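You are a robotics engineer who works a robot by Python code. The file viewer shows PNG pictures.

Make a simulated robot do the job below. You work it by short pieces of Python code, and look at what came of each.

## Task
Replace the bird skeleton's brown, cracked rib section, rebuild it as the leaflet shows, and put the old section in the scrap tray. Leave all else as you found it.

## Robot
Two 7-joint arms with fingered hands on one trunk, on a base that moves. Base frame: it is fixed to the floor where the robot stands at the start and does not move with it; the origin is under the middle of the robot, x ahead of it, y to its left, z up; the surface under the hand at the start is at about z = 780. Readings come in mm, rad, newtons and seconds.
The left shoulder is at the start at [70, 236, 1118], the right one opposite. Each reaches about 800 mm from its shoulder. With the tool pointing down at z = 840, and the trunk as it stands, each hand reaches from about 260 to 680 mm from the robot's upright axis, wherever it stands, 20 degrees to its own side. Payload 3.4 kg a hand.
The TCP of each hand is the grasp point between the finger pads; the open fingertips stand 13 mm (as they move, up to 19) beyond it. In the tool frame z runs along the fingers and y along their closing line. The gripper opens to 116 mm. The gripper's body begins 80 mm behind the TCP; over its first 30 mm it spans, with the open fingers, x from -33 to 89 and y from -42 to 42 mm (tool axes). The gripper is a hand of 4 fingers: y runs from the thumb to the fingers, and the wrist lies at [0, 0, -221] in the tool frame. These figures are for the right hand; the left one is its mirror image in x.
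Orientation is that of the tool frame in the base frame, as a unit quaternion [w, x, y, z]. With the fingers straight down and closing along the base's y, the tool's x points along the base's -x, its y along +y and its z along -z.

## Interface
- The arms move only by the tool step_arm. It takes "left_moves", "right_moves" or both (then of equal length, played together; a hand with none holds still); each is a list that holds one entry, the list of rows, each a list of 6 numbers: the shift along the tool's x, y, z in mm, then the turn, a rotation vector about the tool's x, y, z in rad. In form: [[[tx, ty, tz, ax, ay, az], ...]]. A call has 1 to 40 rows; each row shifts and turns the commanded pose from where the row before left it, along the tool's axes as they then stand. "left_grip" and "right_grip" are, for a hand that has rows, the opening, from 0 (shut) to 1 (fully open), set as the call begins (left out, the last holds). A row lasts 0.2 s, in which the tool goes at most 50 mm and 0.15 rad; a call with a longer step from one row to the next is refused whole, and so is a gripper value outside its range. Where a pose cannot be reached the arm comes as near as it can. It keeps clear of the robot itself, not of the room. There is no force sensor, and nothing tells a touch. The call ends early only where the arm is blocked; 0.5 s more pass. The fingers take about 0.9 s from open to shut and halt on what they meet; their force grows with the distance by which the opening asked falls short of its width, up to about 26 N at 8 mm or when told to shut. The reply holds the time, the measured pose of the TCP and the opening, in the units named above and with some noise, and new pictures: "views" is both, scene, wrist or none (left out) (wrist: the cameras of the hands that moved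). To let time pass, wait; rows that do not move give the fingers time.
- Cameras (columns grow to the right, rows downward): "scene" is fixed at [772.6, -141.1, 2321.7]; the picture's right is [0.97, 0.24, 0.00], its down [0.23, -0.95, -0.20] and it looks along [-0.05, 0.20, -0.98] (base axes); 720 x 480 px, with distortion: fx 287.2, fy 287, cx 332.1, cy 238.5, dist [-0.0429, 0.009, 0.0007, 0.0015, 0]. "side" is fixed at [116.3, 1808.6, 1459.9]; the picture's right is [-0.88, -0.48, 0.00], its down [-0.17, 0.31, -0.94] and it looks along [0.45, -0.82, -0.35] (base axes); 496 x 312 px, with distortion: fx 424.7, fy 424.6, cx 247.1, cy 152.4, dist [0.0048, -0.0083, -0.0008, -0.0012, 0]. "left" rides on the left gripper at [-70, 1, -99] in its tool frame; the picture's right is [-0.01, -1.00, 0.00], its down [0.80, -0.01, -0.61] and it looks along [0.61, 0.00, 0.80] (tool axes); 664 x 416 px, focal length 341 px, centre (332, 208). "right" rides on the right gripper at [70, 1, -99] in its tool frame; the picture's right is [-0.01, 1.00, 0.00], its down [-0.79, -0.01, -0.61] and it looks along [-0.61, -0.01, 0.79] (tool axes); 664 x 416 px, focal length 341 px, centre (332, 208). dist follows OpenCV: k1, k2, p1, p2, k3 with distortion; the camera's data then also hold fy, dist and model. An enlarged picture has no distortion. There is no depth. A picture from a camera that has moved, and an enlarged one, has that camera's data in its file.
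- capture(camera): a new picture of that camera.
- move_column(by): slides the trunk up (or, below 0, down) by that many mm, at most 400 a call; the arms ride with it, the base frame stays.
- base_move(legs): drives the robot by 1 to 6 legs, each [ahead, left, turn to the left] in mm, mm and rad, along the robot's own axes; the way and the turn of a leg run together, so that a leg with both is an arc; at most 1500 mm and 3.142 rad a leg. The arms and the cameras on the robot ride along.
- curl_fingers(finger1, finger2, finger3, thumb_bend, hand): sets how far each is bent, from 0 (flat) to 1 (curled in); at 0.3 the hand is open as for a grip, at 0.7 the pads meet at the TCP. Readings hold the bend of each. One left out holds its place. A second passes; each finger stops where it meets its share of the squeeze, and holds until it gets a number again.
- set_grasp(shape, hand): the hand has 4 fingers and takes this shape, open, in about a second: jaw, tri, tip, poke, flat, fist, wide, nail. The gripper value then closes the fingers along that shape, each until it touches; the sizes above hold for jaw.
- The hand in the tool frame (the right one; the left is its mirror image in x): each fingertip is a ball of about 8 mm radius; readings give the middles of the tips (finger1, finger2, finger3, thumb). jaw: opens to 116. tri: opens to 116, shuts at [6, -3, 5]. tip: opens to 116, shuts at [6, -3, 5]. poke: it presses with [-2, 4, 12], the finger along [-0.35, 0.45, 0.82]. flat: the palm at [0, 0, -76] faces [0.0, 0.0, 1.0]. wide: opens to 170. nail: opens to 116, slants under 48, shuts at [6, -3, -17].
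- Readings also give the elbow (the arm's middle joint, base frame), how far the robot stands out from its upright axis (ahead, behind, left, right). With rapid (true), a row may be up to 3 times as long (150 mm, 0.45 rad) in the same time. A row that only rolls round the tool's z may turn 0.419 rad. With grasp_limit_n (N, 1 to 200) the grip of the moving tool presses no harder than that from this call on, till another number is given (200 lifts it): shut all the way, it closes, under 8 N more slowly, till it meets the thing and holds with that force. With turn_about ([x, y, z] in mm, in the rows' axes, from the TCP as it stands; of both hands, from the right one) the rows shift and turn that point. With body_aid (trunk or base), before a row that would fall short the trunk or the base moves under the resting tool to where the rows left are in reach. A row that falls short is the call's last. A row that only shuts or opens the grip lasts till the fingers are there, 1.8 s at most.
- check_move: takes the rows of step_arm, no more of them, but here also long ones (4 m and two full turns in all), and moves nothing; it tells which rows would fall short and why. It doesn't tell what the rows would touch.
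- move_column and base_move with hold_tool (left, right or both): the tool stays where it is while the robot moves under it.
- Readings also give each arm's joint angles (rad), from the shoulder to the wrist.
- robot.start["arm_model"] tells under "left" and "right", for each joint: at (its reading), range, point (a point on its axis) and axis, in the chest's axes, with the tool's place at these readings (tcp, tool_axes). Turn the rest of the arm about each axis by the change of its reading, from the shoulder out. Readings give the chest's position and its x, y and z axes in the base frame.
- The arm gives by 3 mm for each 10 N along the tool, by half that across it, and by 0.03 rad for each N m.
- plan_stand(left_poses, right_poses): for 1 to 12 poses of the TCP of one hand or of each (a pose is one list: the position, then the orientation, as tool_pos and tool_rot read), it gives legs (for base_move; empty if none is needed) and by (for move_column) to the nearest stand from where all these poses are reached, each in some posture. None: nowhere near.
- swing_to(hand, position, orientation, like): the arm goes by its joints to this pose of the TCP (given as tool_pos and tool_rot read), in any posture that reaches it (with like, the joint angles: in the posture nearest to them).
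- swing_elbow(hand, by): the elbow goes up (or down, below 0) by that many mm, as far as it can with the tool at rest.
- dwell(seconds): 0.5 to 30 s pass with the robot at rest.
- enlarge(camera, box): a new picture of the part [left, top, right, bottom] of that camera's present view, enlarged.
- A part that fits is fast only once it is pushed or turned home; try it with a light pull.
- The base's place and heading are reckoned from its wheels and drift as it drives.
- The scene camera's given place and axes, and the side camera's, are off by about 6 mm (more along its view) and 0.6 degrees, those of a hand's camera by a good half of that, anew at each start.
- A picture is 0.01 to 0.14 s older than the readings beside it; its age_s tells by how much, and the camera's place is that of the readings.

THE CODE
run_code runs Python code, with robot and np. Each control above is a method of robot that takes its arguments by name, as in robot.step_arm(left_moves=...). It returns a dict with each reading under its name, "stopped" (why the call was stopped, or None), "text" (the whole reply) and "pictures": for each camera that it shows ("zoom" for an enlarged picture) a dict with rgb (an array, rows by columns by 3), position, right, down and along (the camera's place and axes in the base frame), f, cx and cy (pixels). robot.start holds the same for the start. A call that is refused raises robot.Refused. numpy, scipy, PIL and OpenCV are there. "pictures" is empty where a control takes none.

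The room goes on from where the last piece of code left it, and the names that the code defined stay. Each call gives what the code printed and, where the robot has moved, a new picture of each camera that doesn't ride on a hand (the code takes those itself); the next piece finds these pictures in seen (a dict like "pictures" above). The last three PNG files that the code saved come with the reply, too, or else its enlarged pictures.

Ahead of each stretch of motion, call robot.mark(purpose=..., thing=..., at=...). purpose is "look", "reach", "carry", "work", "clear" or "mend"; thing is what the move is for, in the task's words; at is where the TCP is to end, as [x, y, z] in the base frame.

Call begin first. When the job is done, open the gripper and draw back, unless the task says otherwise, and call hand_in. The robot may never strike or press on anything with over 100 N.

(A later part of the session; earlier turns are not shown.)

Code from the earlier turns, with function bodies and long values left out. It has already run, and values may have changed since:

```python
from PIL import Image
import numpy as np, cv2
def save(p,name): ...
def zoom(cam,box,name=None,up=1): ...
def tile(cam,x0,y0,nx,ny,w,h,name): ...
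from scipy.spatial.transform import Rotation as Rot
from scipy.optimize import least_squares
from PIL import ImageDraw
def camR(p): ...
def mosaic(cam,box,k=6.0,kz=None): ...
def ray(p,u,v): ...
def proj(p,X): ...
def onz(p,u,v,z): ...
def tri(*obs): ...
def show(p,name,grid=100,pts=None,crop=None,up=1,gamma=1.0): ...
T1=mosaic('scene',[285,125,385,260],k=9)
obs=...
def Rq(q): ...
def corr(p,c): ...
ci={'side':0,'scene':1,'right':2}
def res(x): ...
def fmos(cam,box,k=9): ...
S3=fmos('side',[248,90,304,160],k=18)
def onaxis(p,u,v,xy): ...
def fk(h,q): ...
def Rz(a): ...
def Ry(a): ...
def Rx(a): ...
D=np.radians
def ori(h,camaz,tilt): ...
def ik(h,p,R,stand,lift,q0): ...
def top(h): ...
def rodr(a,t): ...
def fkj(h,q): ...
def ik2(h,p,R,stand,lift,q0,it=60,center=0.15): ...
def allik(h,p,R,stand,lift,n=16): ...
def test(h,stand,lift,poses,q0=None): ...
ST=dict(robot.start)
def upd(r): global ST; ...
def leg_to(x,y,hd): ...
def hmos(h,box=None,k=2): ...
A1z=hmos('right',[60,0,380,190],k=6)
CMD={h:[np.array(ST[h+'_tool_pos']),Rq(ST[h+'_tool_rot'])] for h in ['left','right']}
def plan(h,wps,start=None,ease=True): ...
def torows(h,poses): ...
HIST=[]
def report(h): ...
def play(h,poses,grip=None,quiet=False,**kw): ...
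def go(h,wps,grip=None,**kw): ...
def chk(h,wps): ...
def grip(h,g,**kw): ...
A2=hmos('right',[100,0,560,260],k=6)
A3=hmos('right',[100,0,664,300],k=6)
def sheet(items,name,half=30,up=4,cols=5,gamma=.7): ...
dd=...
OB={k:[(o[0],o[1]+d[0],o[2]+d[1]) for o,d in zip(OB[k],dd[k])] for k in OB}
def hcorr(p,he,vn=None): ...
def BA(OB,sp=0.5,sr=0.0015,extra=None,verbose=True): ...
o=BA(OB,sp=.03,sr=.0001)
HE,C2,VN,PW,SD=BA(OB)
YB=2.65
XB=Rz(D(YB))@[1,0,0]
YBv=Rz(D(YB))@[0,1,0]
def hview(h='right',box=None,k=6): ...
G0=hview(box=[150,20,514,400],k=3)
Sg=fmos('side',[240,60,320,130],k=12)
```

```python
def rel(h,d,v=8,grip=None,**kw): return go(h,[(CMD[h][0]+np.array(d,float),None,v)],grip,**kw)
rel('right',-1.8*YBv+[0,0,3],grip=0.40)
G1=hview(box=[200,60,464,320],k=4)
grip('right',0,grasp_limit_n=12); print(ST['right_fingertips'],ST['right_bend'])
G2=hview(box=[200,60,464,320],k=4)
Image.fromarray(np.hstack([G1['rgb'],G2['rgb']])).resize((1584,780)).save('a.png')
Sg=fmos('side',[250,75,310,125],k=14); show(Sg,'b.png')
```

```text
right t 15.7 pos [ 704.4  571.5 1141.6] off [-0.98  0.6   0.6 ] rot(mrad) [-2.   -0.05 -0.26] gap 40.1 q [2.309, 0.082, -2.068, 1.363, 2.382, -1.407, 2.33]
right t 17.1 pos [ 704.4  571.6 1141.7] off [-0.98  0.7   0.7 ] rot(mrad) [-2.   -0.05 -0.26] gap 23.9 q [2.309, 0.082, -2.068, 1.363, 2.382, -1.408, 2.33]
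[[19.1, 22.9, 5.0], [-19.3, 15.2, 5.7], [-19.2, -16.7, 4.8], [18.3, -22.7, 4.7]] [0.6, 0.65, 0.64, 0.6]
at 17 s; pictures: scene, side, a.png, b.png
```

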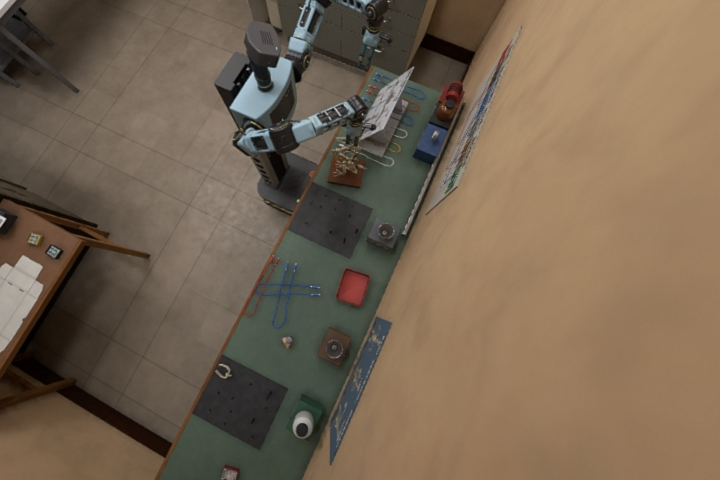

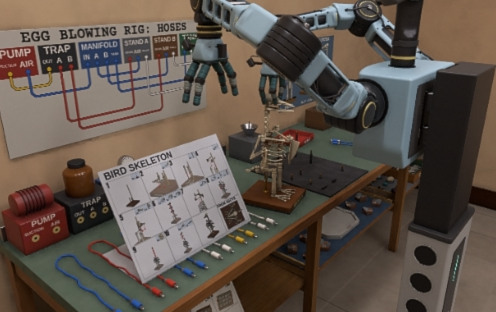

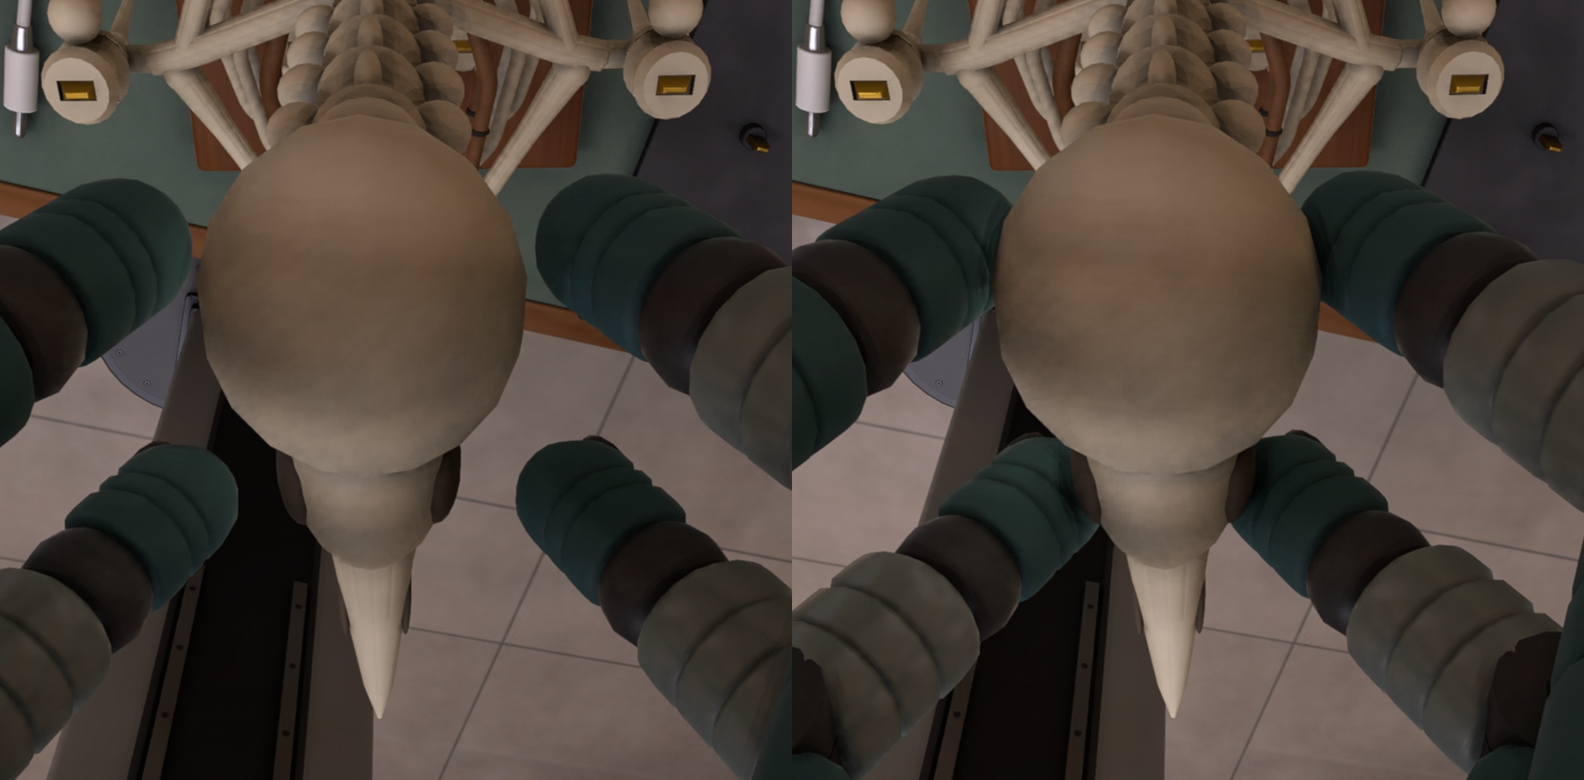

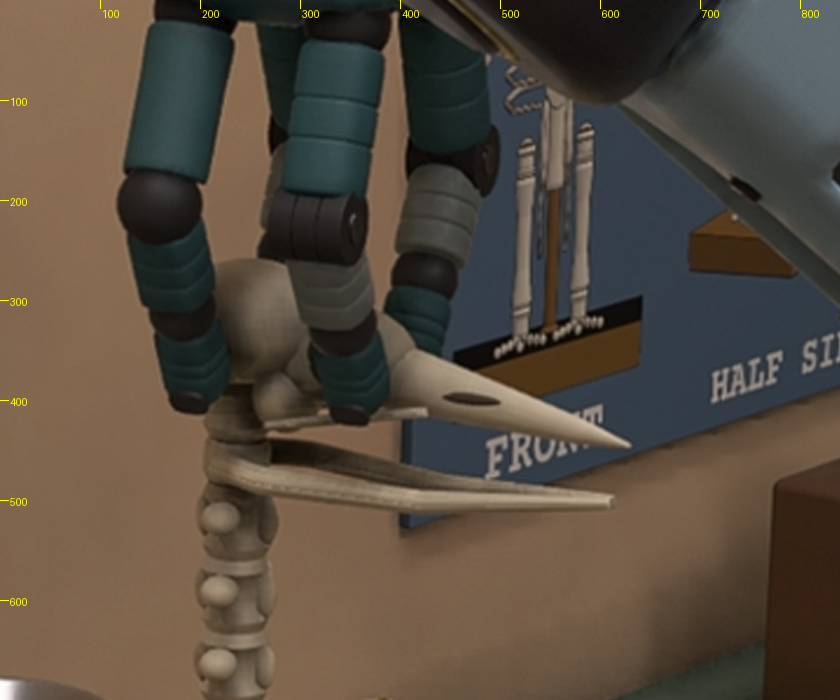

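```python
REC={'skull':dict(grasp=[CMD['right'][0].copy(),CMD['right'][1].copy()],img=G2)}
robot.mark(purpose='work',thing='skull',at=list(CMD['right'][0]+[0,0,32]))
rel('right',[0,0,32],v=6); print(ST['right_fingertips'])
G3=hview(box=[200,60,464,320],k=4)
Image.fromarray(np.hstack([G2['rgb'],G3['rgb']])).resize((1584,780)).save('a.png')
Sg2=fmos('side',[250,75,310,125],k=14); show(Sg2,'b.png')
```

```text
right t 19.0 pos [ 705.1  572.9 1172.9] off [-0.28  2.   -0.1 ] rot(mrad) [-2.   -0.05 -0.26] gap 23.1 q [2.332, 0.077, -2.03, 1.293, 2.398, -1.492, 2.311]
[[18.7, 18.5, 3.9], [-19.7, 14.2, 3.9], [-19.0, -14.5, 3.7], [19.6, -18.7, 4.3]]
at 19 s; pictures: scene, side, a.png, b.png
```

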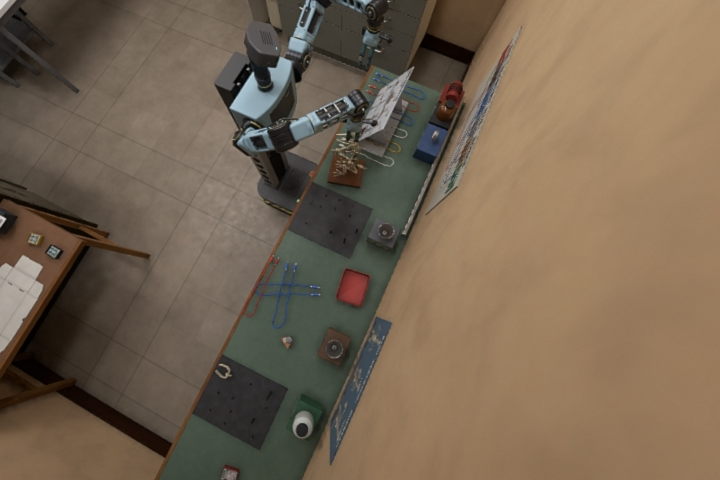

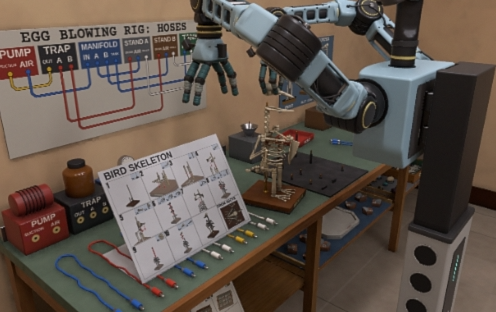

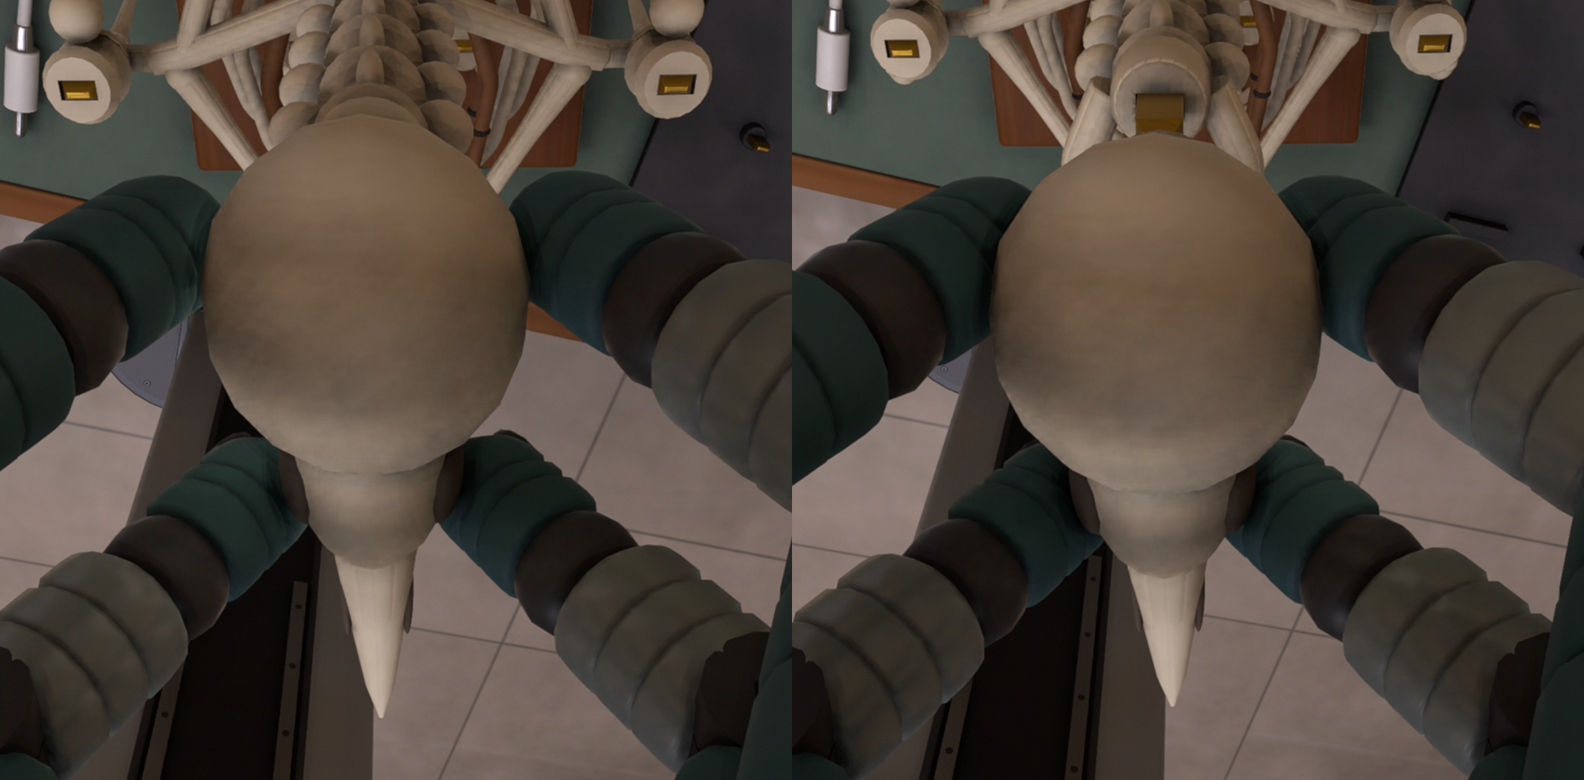

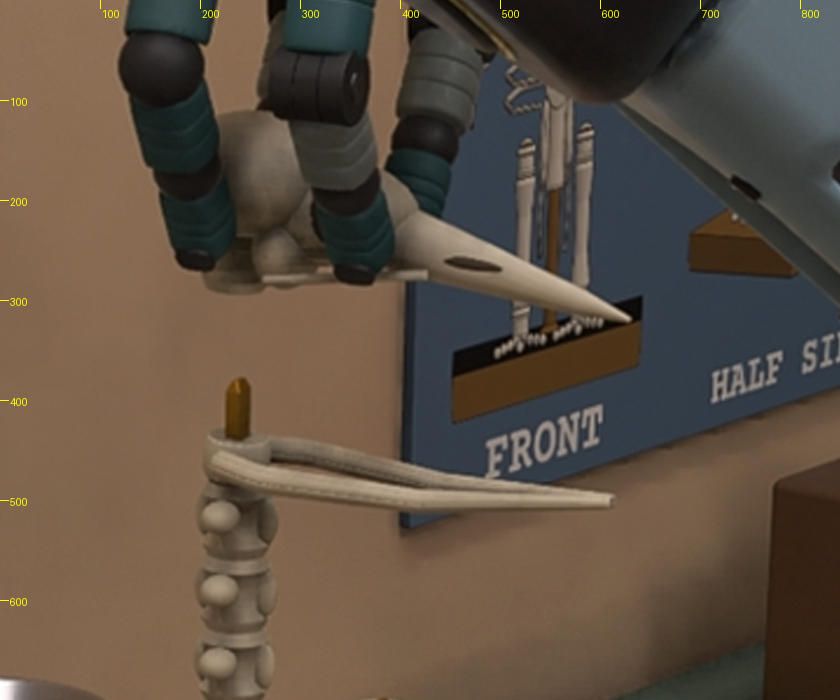

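```python
def match(a,b,box,search=60,center=None):
    """sub-pixel shift of the patch box of a within b"""
    A=cv2.cvtColor(a['rgb'] if isinstance(a,dict) else a,cv2.COLOR_RGB2GRAY).astype(np.float32); B=cv2.cvtColor(b['rgb'] if isinstance(b,dict) else b,cv2.COLOR_RGB2GRAY).astype(np.float32)
    x0,y0,x1,y1=[int(v) for v in box]; c=center or (0,0); X0=max(0,x0+c[0]-search); Y0=max(0,y0+c[1]-search)
    m=cv2.matchTemplate(B[Y0:y1+c[1]+search,X0:x1+c[0]+search],A[y0:y1,x0:x1],cv2.TM_CCOEFF_NORMED); j,i=np.unravel_index(m.argmax(),m.shape)
    f=lambda l,c,r:0.5*(l-r)/(l-2*c+r)
    di=f(*m[j,i-1:i+2]) if 0<i<m.shape[1]-1 else 0; dj=f(*m[j-1:j+2,i]) if 0<j<m.shape[0]-1 else 0
    return np.array([X0+i+di-x0,Y0+j+dj-y0]),round(float(m.max()),2)
print('beak',match(Sg,Sg2,[575,418,625,448],30,(0,-126)),'nostril',match(Sg,Sg2,[440,388,505,410],30,(0,-132)),'quadrate',match(Sg,Sg2,[245,365,300,425],30,(0,-146)),'finger',match(Sg,Sg2,[270,100,380,260],30,(0,-132)),'stand',match(Sg,Sg2,[190,490,290,690],10))
Image.fromarray(np.hstack([np.array(show(Sg,None,50,crop=[150,330,350,530],up=3.5,gamma=.7)),np.array(show(Sg2,None,50,crop=[150,240,350,440],up=3.5,gamma=.7))])).save('a.png')
Hr=[x for x in HIST if x['h']=='right']
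print(np.array([np.r_[x['p']-x['cp'],x['cR'].T@(x['camp']-x['cp']),1000*Rot.from_matrix(x['cR'].T@x['camR']@(Hr[0]['cR'].T@Hr[0]['camR']).T).as_rotvec()] for x in Hr]))
```

```text
Traceback (most recent call last):
  File "code22", line 10, in <module>
    print('beak',match(Sg,Sg2,[575,418,625,448],30,(0,-126)),'nostril',match(Sg,Sg2,[440,388,505,410],30,(0,-132)),'quadrate',match(Sg,Sg2,[245,365,300,425],30,(0,-146)),'finger',match(Sg,Sg2,[270,100,380,260],30,(0,-132)),'stand',match(Sg,Sg2,[190,490,290,690],10))
                                                                                                                                                                                   ~~~~~^^^^^^^^^^^^^^^^^^^^^^^^^^^^^^^^^^^^^^
  File "code22", line 6, in match
    m=cv2.matchTemplate(B[Y0:y1+c[1]+search,X0:x1+c[0]+search],A[y0:y1,x0:x1],cv2.TM_CCOEFF_NORMED); j,i=np.unravel_index(m.argmax(),m.shape)
cv2.error: OpenCV(4.12.0) /io/opencv/modules/imgproc/src/templmatch.cpp:1179: error: (-215:Assertion failed) _img.size().height <= _templ.size().height && _img.size().width <= _templ.size().width in function 'matchTemplate'
at 19 s; pictures: none, as the robot has not moved
```

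```python
print('beak',match(Sg,Sg2,[575,418,625,448],30,(0,-126)),'nostril',match(Sg,Sg2,[440,388,505,410],30,(0,-132)),'quadrate',match(Sg,Sg2,[245,365,300,425],30,(0,-146)),'finger',match(Sg,Sg2,[270,180,380,260],30,(0,-132)),'stand',match(Sg,Sg2,[190,490,290,690],8))
Image.fromarray(np.hstack([np.array(show(Sg,None,50,crop=[150,330,350,530],up=3.5,gamma=.7)),np.array(show(Sg2,None,50,crop=[150,240,350,440],up=3.5,gamma=.7))])).save('a.png')
Hr=[x for x in HIST if x['h']=='right']
print(np.array([np.r_[x['p']-x['cp'],x['cR'].T@(x['camp']-x['cp']),1000*Rot.from_matrix(x['cR'].T@x['camR']@(Hr[0]['cR'].T@Hr[0]['camR']).T).as_rotvec()] for x in Hr]))
```

```text
beak (array([  -7.3 , -131.87]), 0.93) nostril (array([   0.79, -134.81]), 0.97) quadrate (array([  -0.76, -144.65]), 0.95) finger (array([   1.87, -141.8 ]), 0.99) stand (array([-0.07, -0.85]), 0.96)
[[  0.     0.     0.    69.92   2.77 -98.06   0.     0.     0.  ]
 [ -0.55   0.4   -0.3   71.55   0.92 -98.3   -3.02  -1.58  -0.81]
 [ -1.6    0.5    0.9   71.21  -0.17 -98.    -1.14  -2.2   -2.48]
 [ -0.3    1.5   -1.1   68.93  -1.31 -98.7   -1.43   2.01   0.83]
 [ -0.98   0.6    0.6   70.23  -0.85 -99.1   -0.29   3.33   0.94]
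 [ -0.98   0.7    0.7   70.24  -0.95 -99.2   -0.78   3.07   0.94]
 [ -0.28   2.    -0.1   71.13  -0.91 -97.7    0.05   2.46   0.76]]
at 19 s; pictures: a.png
```

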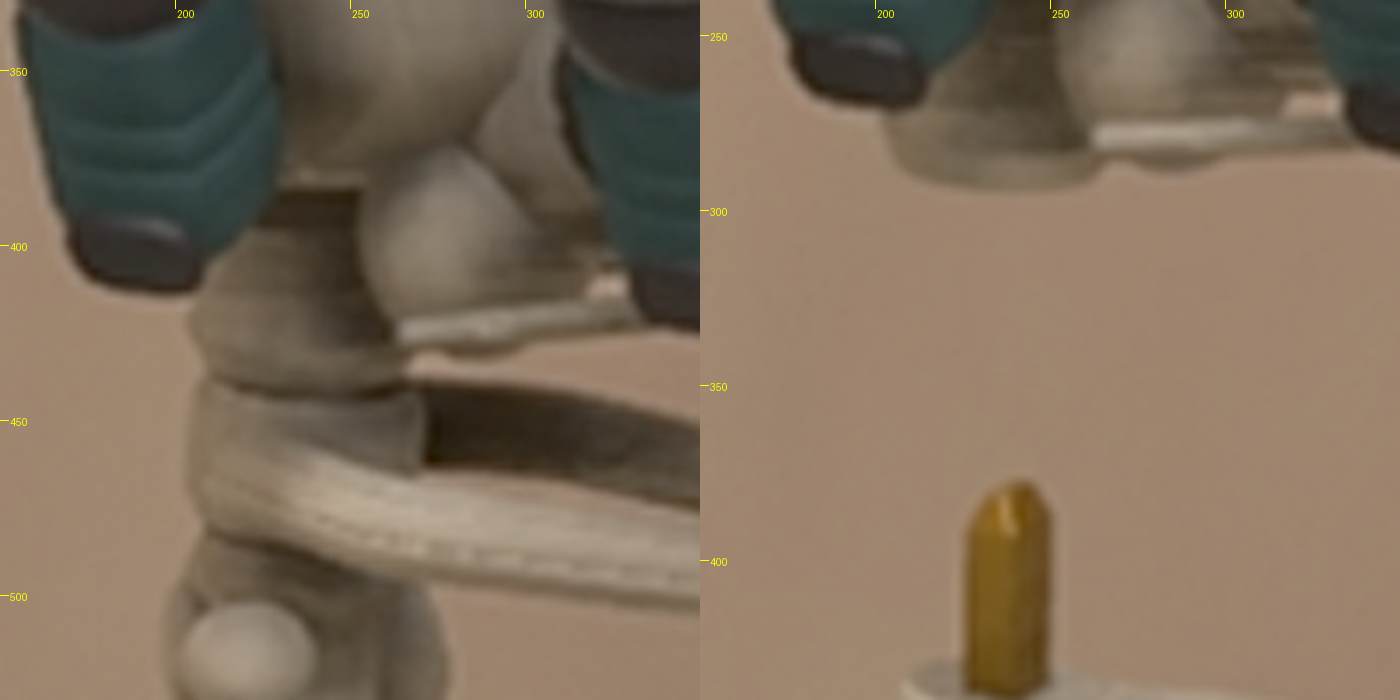

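```python
dC=np.array([-0.5,1.4,0]); CMD['right'][0]+=dC
for x in HIST:
    if x['h']=='right': x['cp']=x['cp']+dC
for g in (G0,G1,G2,G3): g['cp']=g['cp']+dC
REC['skull']['grasp'][0]+=dC
Hr=[x for x in HIST if x['h']=='right']
MNT={'right':[np.mean([x['R'].T@(x['camp']-x['p']) for x in Hr],0),Rot.from_matrix([x['R'].T@x['camR'] for x in Hr]).mean().as_matrix()]}
print(MNT)
HEs={'right':HE.copy()}
def vcam(p):
    h=p['cam']; q=dict(p); R=p['cR']@MNT[h][1]
    q.update(position=p['cp']+p['cR']@MNT[h][0],right=R[:,0],down=R[:,1],along=R[:,2]); return hcorr(q,HEs[h])
v=vcam(G3); show(G3,'a.png',20,crop=[400,40,600,220],up=4)
rb=onz(v,490,125,1114)-2*XB; print('rod by G3',rb)
print('wings',onz(v,147,70,PW['wingL'][2]),onz(v,856,62,PW['wingR'][2]))
hubw=rb+[0,0,35.5]+1.0*XB
def inhand(h,hubw,Rw): return [CMD[h][1].T@(hubw-CMD[h][0]),CMD[h][1].T@Rw]
def pose_for(IH,hub,yaw):
    R=Rz(D(yaw))@IH[1].T; return np.array(hub)-R@IH[0],R
IH=inhand('right',hubw,Rz(D(YB))@Ry(D(-3.6))); print(IH[0])
YM=-11.7
p,R=pose_for(IH,PW['P2']+[0,0,45],YM); print(p)
robot.mark(purpose='carry',thing='skull',at=list(p-[0,0,59]))
c=CMD['right'][0]
wps=[(np.array([c[0]-45,c[1]-120,c[2]]),ori('right',-3,-1.5),35,80),(p+[0,0,90],R,40,80),(p,R,25)]
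chk('right',wps)
```

```text
{'right': [array([ 70.89,   0.92, -98.39]), array([[-0.01, -0.8 , -0.61],
       [ 1.  , -0.01, -0.01],
       [ 0.  , -0.61,  0.8 ]])]}
rod by G3 [ 722.28  575.07 1114.  ]
wings [ 704.82  634.42 1033.47] [ 710.73  514.52 1033.4 ]
[18.51 -1.96 23.5 ]
[583.94 334.1  873.93]
15 rows
every row is in reach
right fingertips at the last pose, as now bent (base frame): [[600.0, 312.0, 869.0], [563.0, 324.0, 871.0], [569.0, 352.0, 871.0], [607.0, 348.0, 869.0]]
at 19 s; pictures: scene, side, a.png
```

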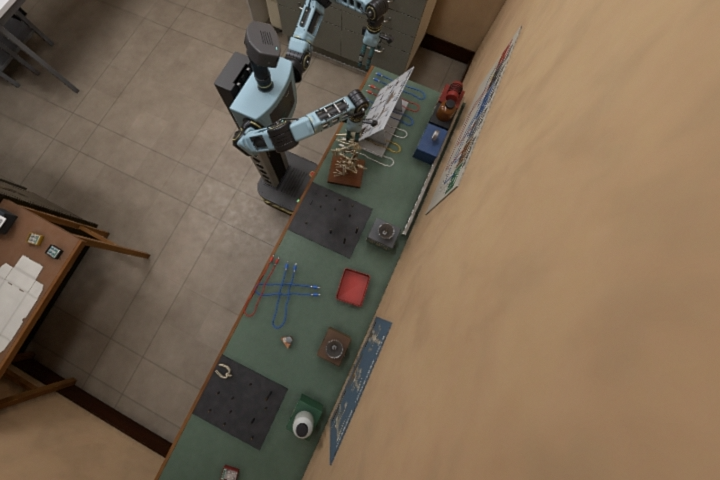

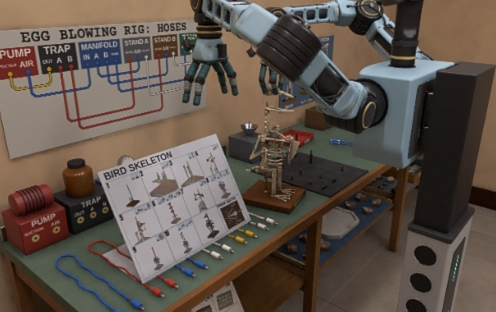

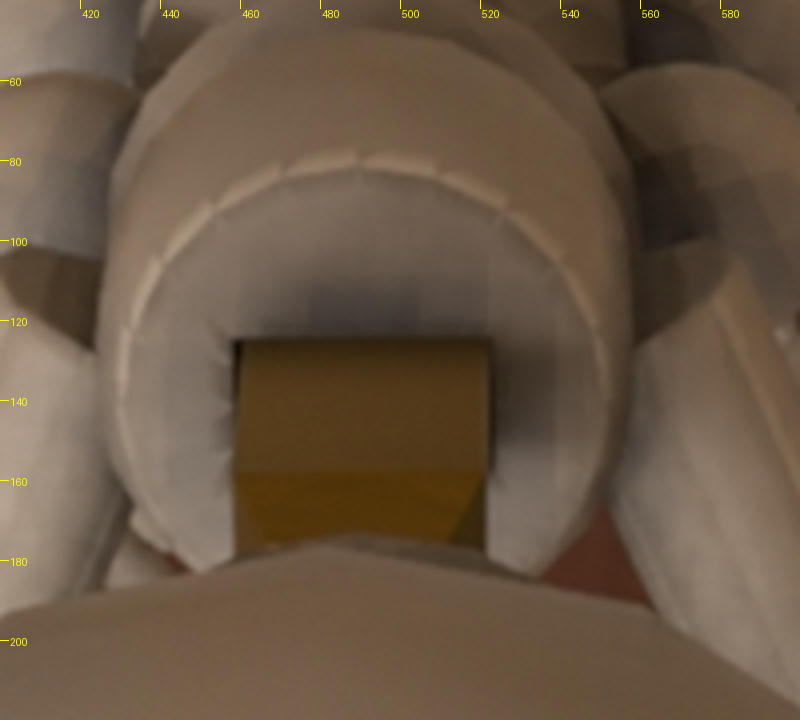

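```python
def refine(p,uv,half=None,thr=0.8):
    """centroid of the bright top facet of a brass tip near uv"""
    half=half or 14; u,v=int(round(uv[0])),int(round(uv[1])); a=p['rgb'][max(0,v-half):v+half+1,max(0,u-half):u+half+1].astype(float)
    y=(a[...,0]+a[...,1])/2*((a[...,0]-a[...,2])>0.42*a[...,0]); y=cv2.GaussianBlur(y,(0,0),.7); m=y>thr*y.max()
    jj,ii=np.nonzero(m); return np.array([(ii.min()+ii.max())/2+max(0,u-half),(jj.min()+jj.max())/2+max(0,v-half)])
items=[]
for nm,g in [('G0',G0),('G1',G1),('G2',G2),('G3',G3)]:
    for k in ['wingL','wingR','P1','P3','P2']:
        uv=proj(vcam(g),PW[k]); h_,w_=g['rgb'].shape[:2]
        if 15<uv[0]<w_-15 and 15<uv[1]<h_-15: items.append((nm+k,g,refine(g,uv,22)))
sheet(items,'a.png',cols=5)
for it in items: print(it[0],it[2])
```

```text
G0wingL [235.5 222. ]
G0wingR [843. 216.]
G0P1 [920.5 272.5]
G0P3 [995.   75.5]
G0P2 [1065.5  309. ]
G1wingL [102. 127.]
G1wingR [900.5 119.5]
G1P1 [1012.  198.]
G2wingL [103.  126.5]
G2wingR [901.  118.5]
G2P1 [1016.5  198. ]
G3wingL [146.5  70.5]
G3wingR [855.5  63.5]
G3P1 [987.5 166.5]
at 19 s; pictures: a.png
```

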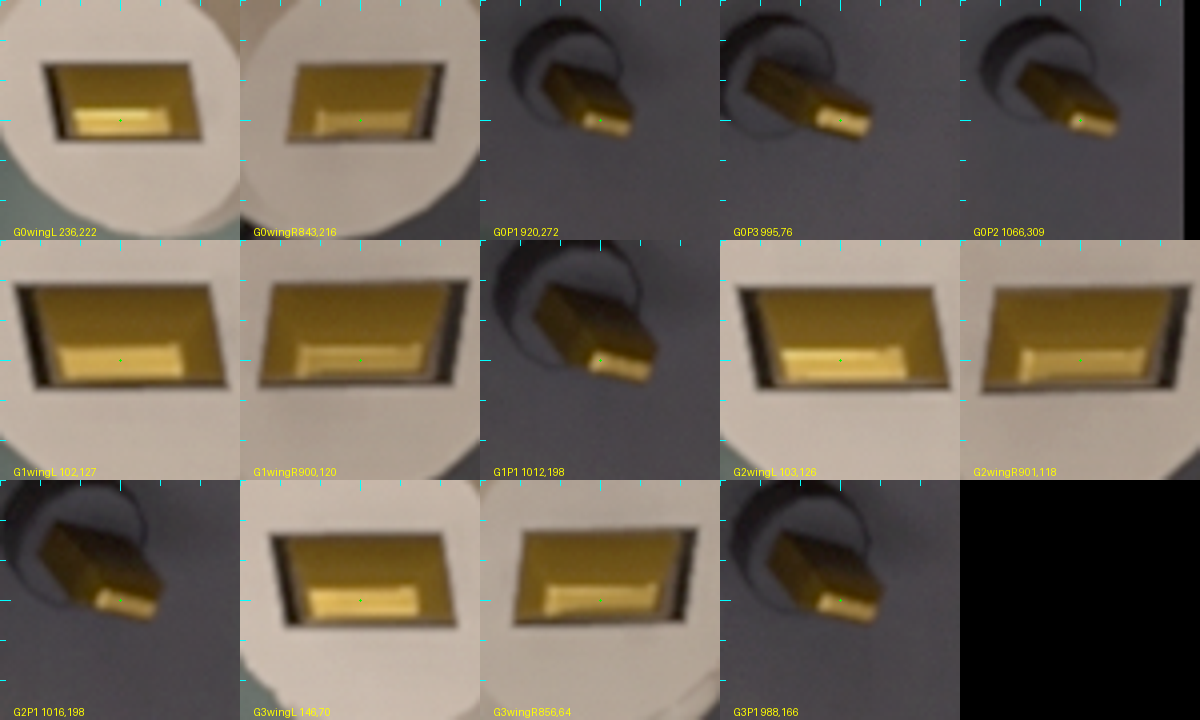

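```python
fix={'G0P1':(921.8,273.3),'G0P3':(995.7,76.3),'G0P2':(1069.5,310),'G1P1':(1016.7,199.3),'G2P1':(1017.7,199),'G3P1':(989.5,168)}
for lab,g,uv in items:
    if g is G2: continue
    OB[lab[2:]].append((g,*fix.get(lab,uv)))
for p_,i in [(A1z,0),(A2,1),(A3,2)]: p_['cp']=Hr[i]['cp']; p_['cR']=Hr[i]['cR']
def fuse(p):
    """best guess of the tool's pose for a view: command, reading and the camera's own place"""
    if 'fp' in p: return p
    h=p['cam']; Rc=camR(p)@MNT[h][1].T; R=Rot.from_matrix([p['cR'],p['tR'],Rc]).mean().as_matrix()
    pc=p['position']-Rc@MNT[h][0]; p['fp']=(p['cp']+p['tp']+pc)/3; p['fR']=R
    p['raw']=(p['position'].copy(),camR(p))
    C=R@MNT[h][1]; p.update(position=p['fp']+R@MNT[h][0],right=C[:,0],down=C[:,1],along=C[:,2]); return p
for k in OB:
    for o in OB[k]:
        if o[0]['cam']=='right': fuse(o[0])
HE,C2,VN,PW,SD=BA(OB,sp=.45,sr=.0013); HEs['right']=HE
for k in PW: print(k,PW[k],SD[k])
for g in (A1z,A2,A3,G0,G1,G3): print(g['fp']+VN[g['t']][:3]-g['cp'],1000*(Rot.from_matrix(g['fR']@g['cR'].T).as_rotvec()+VN[g['t']][3:]))
v=hcorr(G3,HE,VN[G3['t']]); rb=onz(v,490,125,PW['wingL'][2]+80.6)-2*XB; print(rb,(PW['wingL']+PW['wingR'])/2)
```

```text
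cost 20.41783650269534 dof 90 he [ 1.72 -0.13 -0.22] [3.1  4.7  0.42] sd [0.44 1.51 1.96] [1.17 2.25 2.92]
VN [[-0.02  0.37 -0.15  0.82  0.4   0.85]
 [-0.32 -0.4   0.12 -0.91  0.32  0.03]
 [ 0.08  0.45 -0.22  0.32  0.58 -0.31]
 [ 0.16  0.39 -0.03  0.67 -0.67 -0.16]
 [-0.11 -0.02  0.08 -0.24  0.   -0.02]
 [ 0.19 -0.8   0.21 -0.48 -0.48 -0.25]]
stern [ 642.15  570.3  1023.16] [0.33 0.37 2.73]
wingL [ 705.11  633.44 1033.37] [0.33 0.33 2.65]
wingR [ 710.72  513.19 1033.28] [0.42 0.43 2.66]
beak [ 624.36  569.37 1121.87] [0.33 0.33 2.54]
kneeR [681.44 546.25 907.95] [0.43 0.57 3.35]
P1 [614.52 403.63 804.79] [0.83 0.83 3.29]
P2 [599.95 333.06 804.49] [1.06 1.09 3.34]
P3 [694.81 397.07 809.09] [0.81 0.83 3.34]
P4 [682.3  336.44 809.1 ] [1.01 1.04 3.34]
P6 [770.32 318.42 819.33] [1.14 1.27 3.47]
P7 [546.54 221.84 811.67] [1.49 1.63 3.45]
P8 [690.24 202.25 845.88] [1.46 1.59 3.36]
P5 [772.34 379.52 809.08] [0.97 1.   3.34]
[ 0.82 -0.04 -0.22] [ 0.82 -0.21  0.84]
[-0.04 -1.1   0.07] [-2.63 -1.16  0.61]
[-0.16 -0.06  0.04] [-0.3   3.22  0.38]
[-0.28  0.63 -0.3 ] [-0.6  -0.78 -0.53]
[-0.3  -0.17  0.48] [-1.11 -0.53 -0.43]
[ 0.5  -0.44 -0.07] [-1.25 -0.71 -0.6 ]
[ 722.62  574.11 1113.97] [ 707.91  573.31 1033.32]
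at 19 s; pictures: none, as the robot has not moved
```

```python
ROD=np.array([722.5,574.05,0]); ZJ=1114.0
def toolpose(g):
    vn=VN.get(g['t'],np.zeros(6)); fuse(g); return g['fp']+vn[:3],Rot.from_rotvec(vn[3:]).as_matrix()@g['fR']
tp,tR=toolpose(G3); hubw=rb+[0,0,35.5]+1.0*XB
IH=[tR.T@(hubw-tp),tR.T@Rz(D(YB))@Ry(D(-3.6))]; print(IH[0])
p,R=pose_for(IH,PW['P2']+[0,0,45],YM); print(p)
c=CMD['right'][0]
go('right',[(np.array([c[0]-45,c[1]-120,c[2]]),ori('right',-3,-1.5),35,80),(p+[0,0,90],R,40,80),(p,R,25)])
K1=fuse(hview(box=[200,20,464,320],k=4)); 
pts=[PW['P2'],CMD['right'][0]+CMD['right'][1]@IH[0]]
show(K1,'a.png',pts=proj(hcorr(K1,HE),np.array(pts)))
Sk=fmos('side',[300,145,350,200],k=16); show(Sk,'b.png',pts=proj(Sk,np.array(pts)),gamma=.7)
```

```text
[18.3  -1.49 23.47]
[583.2  335.05 874.06]
right t 23.6 pos [585.  335.1 875.1] off [1.8  0.05 1.04] rot(mrad) [ 0.82 -2.05  2.21] gap 20.4 q [1.71, 1.025, -2.133, 2.018, 1.491, -1.173, 2.539]
at 24 s; pictures: scene, side, a.png, b.png
```

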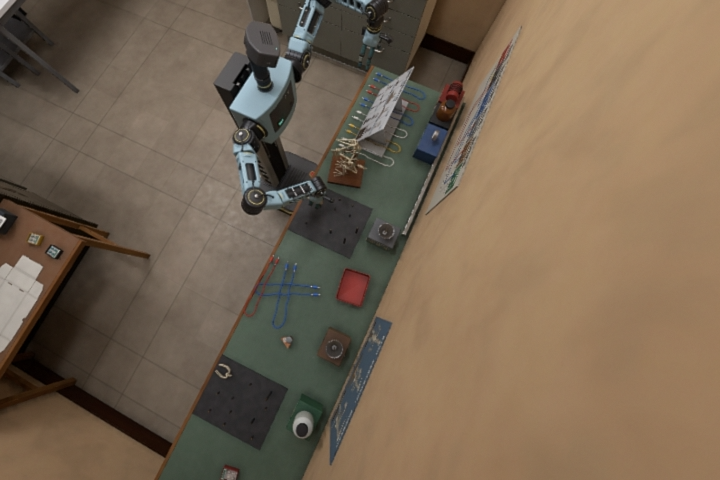

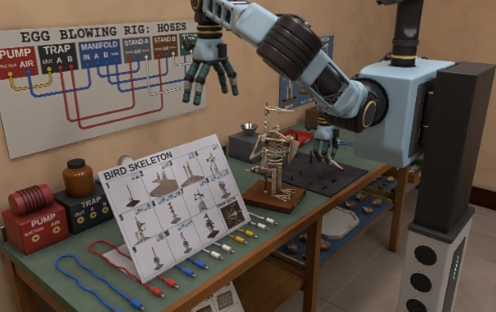

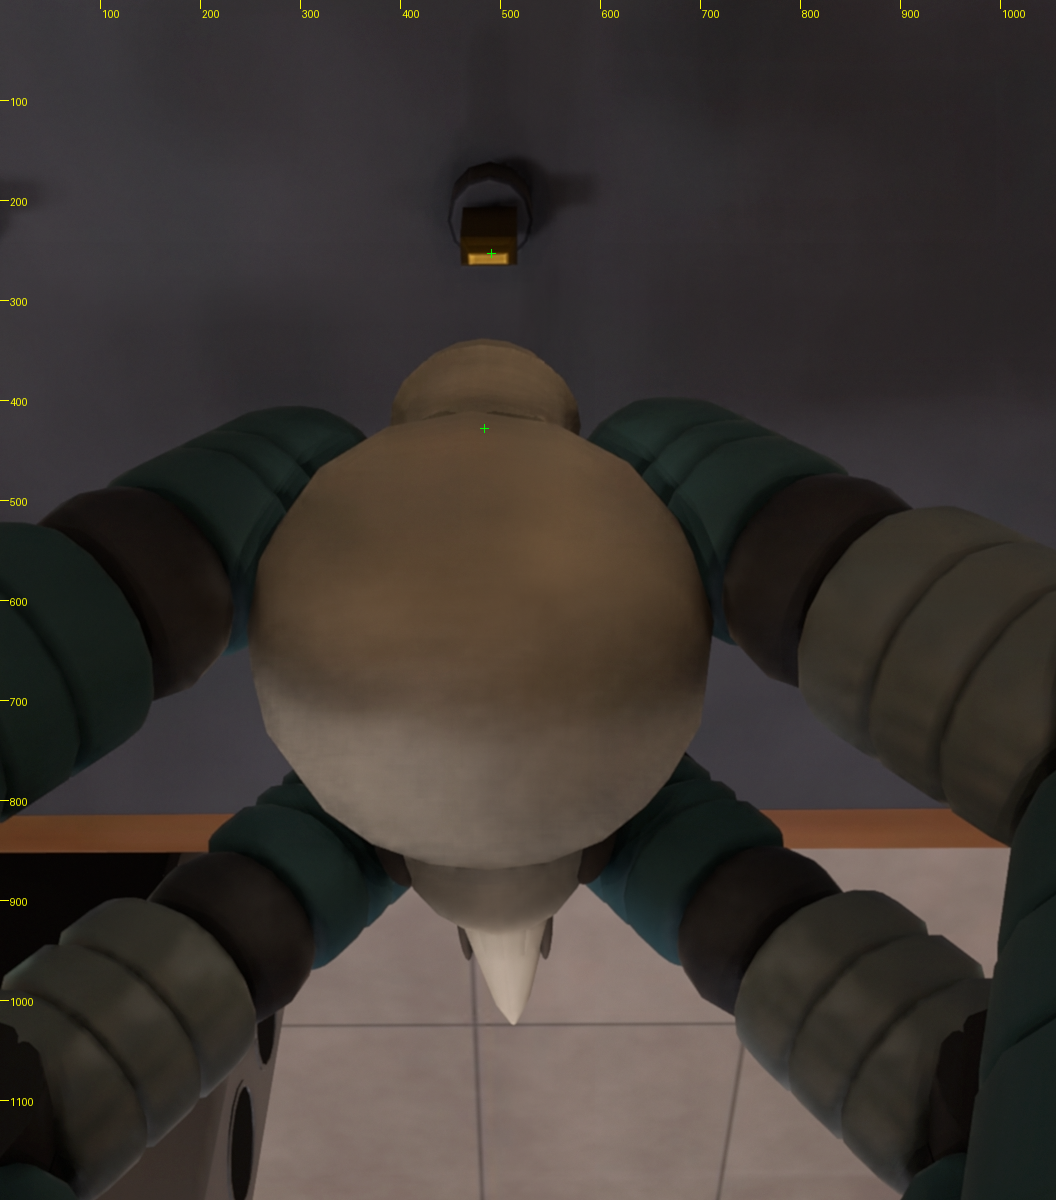

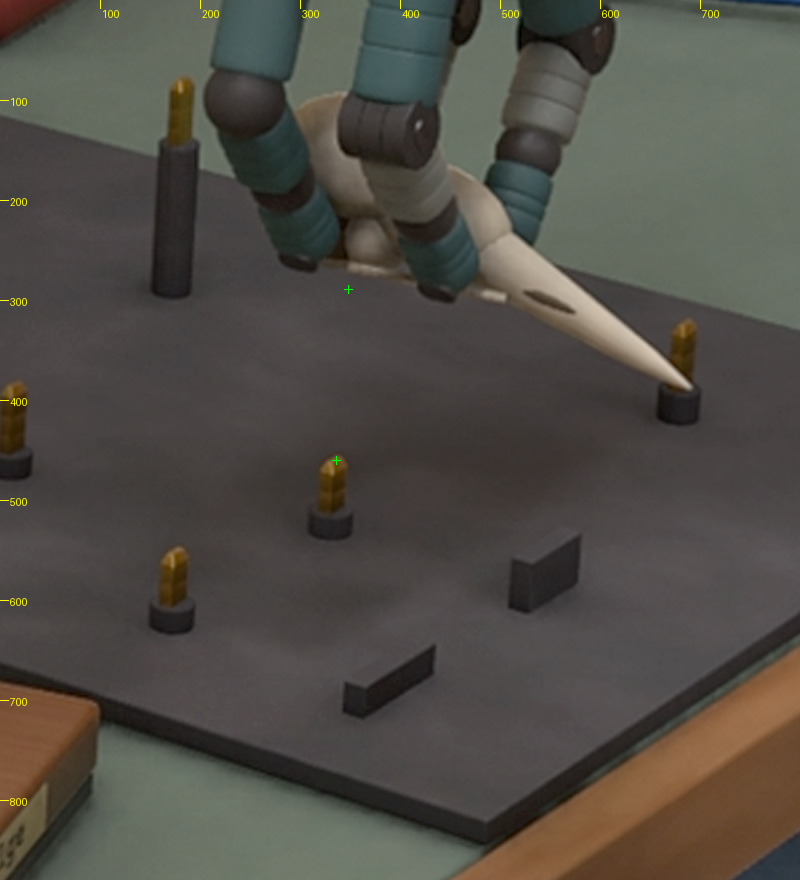

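```python
FC={'side':C2[0],'scene':C2[1]}
RAWF={c:mosaic(c,[100,100,110,110],6) for c in FC}
def fx(p):
    q=dict(p)
    for k in ['position','right','down','along']: q[k]=RAWF[p['cam']][k]
    return corr(q,FC[p['cam']])
def hc(g): return hcorr(fuse(g),HEs[g['cam']],VN.get(g['t']))
a2=hc(A2); s3=fx(S3); Rb=Rz(D(YB)); O=ROD+[0,0,ZJ]
SK={}
for k,(ua,us) in {'jb':((1618,578),(375,276)),'jf':((1322,694),(585,259)),'nos':((1238,726),(642,243)),'eye':((1492,678),(470,190)),'cran':((1735,735),(355,137)),'beak':((962,774.5),(846,303))}.items():
    X,e=tri((a2,*ua),(s3,*us)); SK[k]=Rb.T@(X-O); print(k,SK[k],e)
show(K1,'a.png',50,crop=[200,300,760,1060],up=1.6,gamma=.65)
show(Sk,'b.png',50,crop=[250,80,720,420],up=3,gamma=.7)
print(ST['right_fingertips'],ST['right_bend'])
```

```text
jb [-12.46  12.86   6.33] [0.16 0.16]
jf [-50.31   5.54  11.95] [0.22 0.22]
nos [-60.83   4.5   15.81] [0.17 0.17]
eye [-29.16   9.18  23.23] [0.18 0.18]
cran [-2.1   0.14 28.35] [0.61 0.61]
beak [-98.33  -0.18   7.87] [0.1 0.1]
[[19.3, 14.7, 3.2], [-19.7, 14.2, 3.9], [-19.8, -14.5, 4.2], [18.1, -16.0, 2.6]] [0.66, 0.66, 0.66, 0.62]
at 24 s; pictures: a.png, b.png
```

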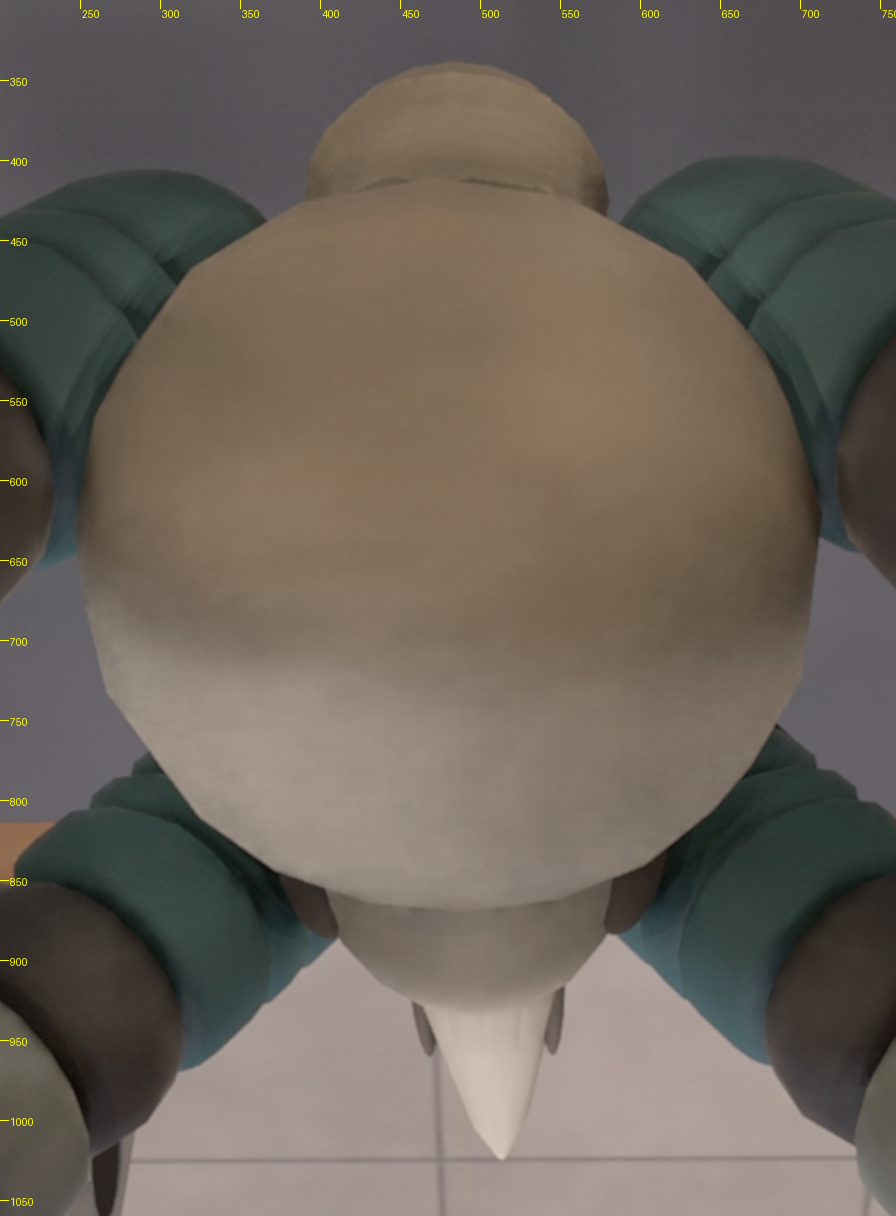

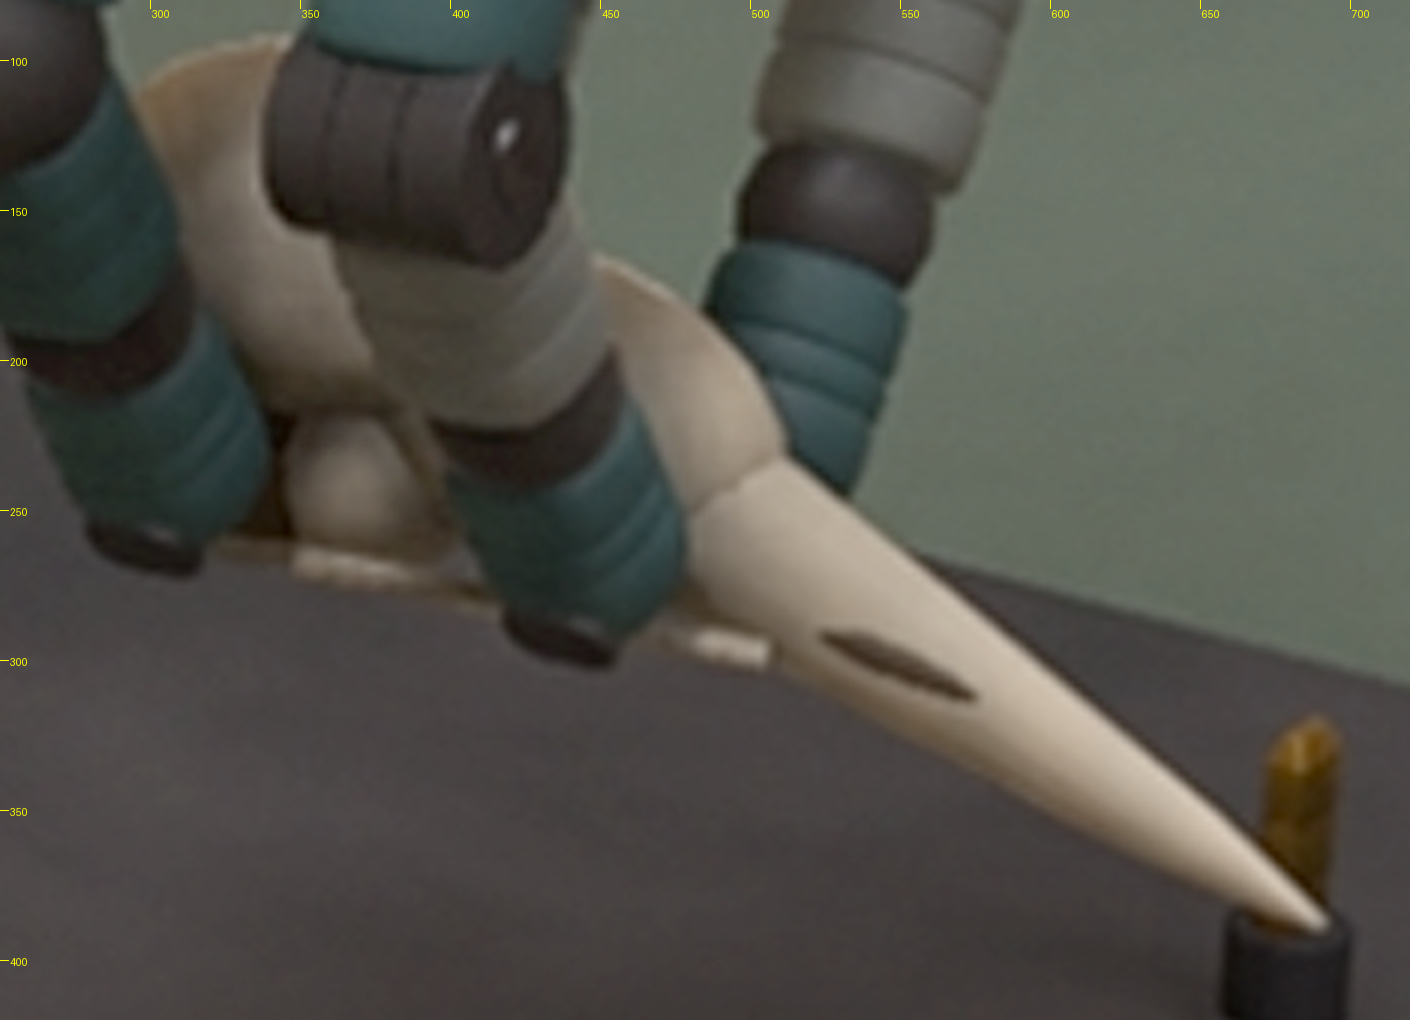

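```python
OB['P2'].append((K1,488.3,259))
def fitpose(obsl,R0_,p0,prior=None):
    def f(x):
        R=Rot.from_rotvec(x[3:]).as_matrix()@R0_; r=[]
        for cam,M,uv,s in obsl: r+=list((proj(cam,x[:3]+R@np.array(M))-uv)/s)
        if prior: r+=prior(x[:3],R)
        return np.array(r)
    s=least_squares(f,np.r_[p0,0,0,0],x_scale='jac'); print('res',s.fun.round(1)); print('sd',np.sqrt(np.diag(np.linalg.inv(s.jac.T@s.jac)))*[1,1,1,57,57,57])
    return s.x[:3],Rot.from_rotvec(s.x[3:]).as_matrix()@R0_
sheet([('P2',Sk,(334,460)),('P1',Sk,(176,551)),('P7',Sk,(686,324))],'a.png',cols=3)
HE,C2,VN,PW,SD=BA(OB,sp=.45,sr=.0013,verbose=False); HEs['right']=HE; FC={'side':C2[0],'scene':C2[1]}
print(PW['P2'],PW['wingL'],proj(fx(Sk),PW['P2']),proj(fx(Sk),PW['P1']),VN[K1['t']])
sk=fx(Sk); k1=hc(K1)
ph,Rs=fitpose([(sk,SK['jb'],(348,267),1.5),(sk,SK['jf'],(506,298),1.5),(sk,SK['nos'],(549,302),1.5),(sk,SK['beak'],(691,388),1.5),(k1,SK['beak'],(513,1022),2),(k1,SK['cran']*[1,0,1],(480,630),np.array([3,15])),(k1,[0,0,2.5],(486,430),np.array([2,10]))],Rz(D(YM)),PW['P2']+[0,0,50])
print(ph,ph-PW['P2'],Rot.from_matrix(Rs).as_euler('ZYX',degrees=True))
th=np.linspace(0,2*np.pi,24); circ=np.c_[7.5*np.cos(th),7.5*np.sin(th),2.5+0*th]
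show(K1,'b.png',50,crop=[300,300,660,560],up=2.5,gamma=.65,pts=proj(k1,ph+circ@Rs.T))
```

```text
[599.65 333.49 805.39] [ 705.16  633.39 1033.76] [333.31 460.1 ] [174.31 550.48] [ 0.07 -0.04 -0.03 -0.   -0.   -0.  ]
res [-0.3 -0.3 -1.   1.1 -0.1 -0.1 -0.5  0.6  0.7  1.1  0.2  1.9  0.  -0.4]
sd [0.18 0.19 0.39 0.63 0.28 0.19]
[605.73 331.3  857.48] [ 6.09 -2.19 52.09] [-11.07  -9.97  -0.4 ]
at 24 s; pictures: a.png, b.png
```

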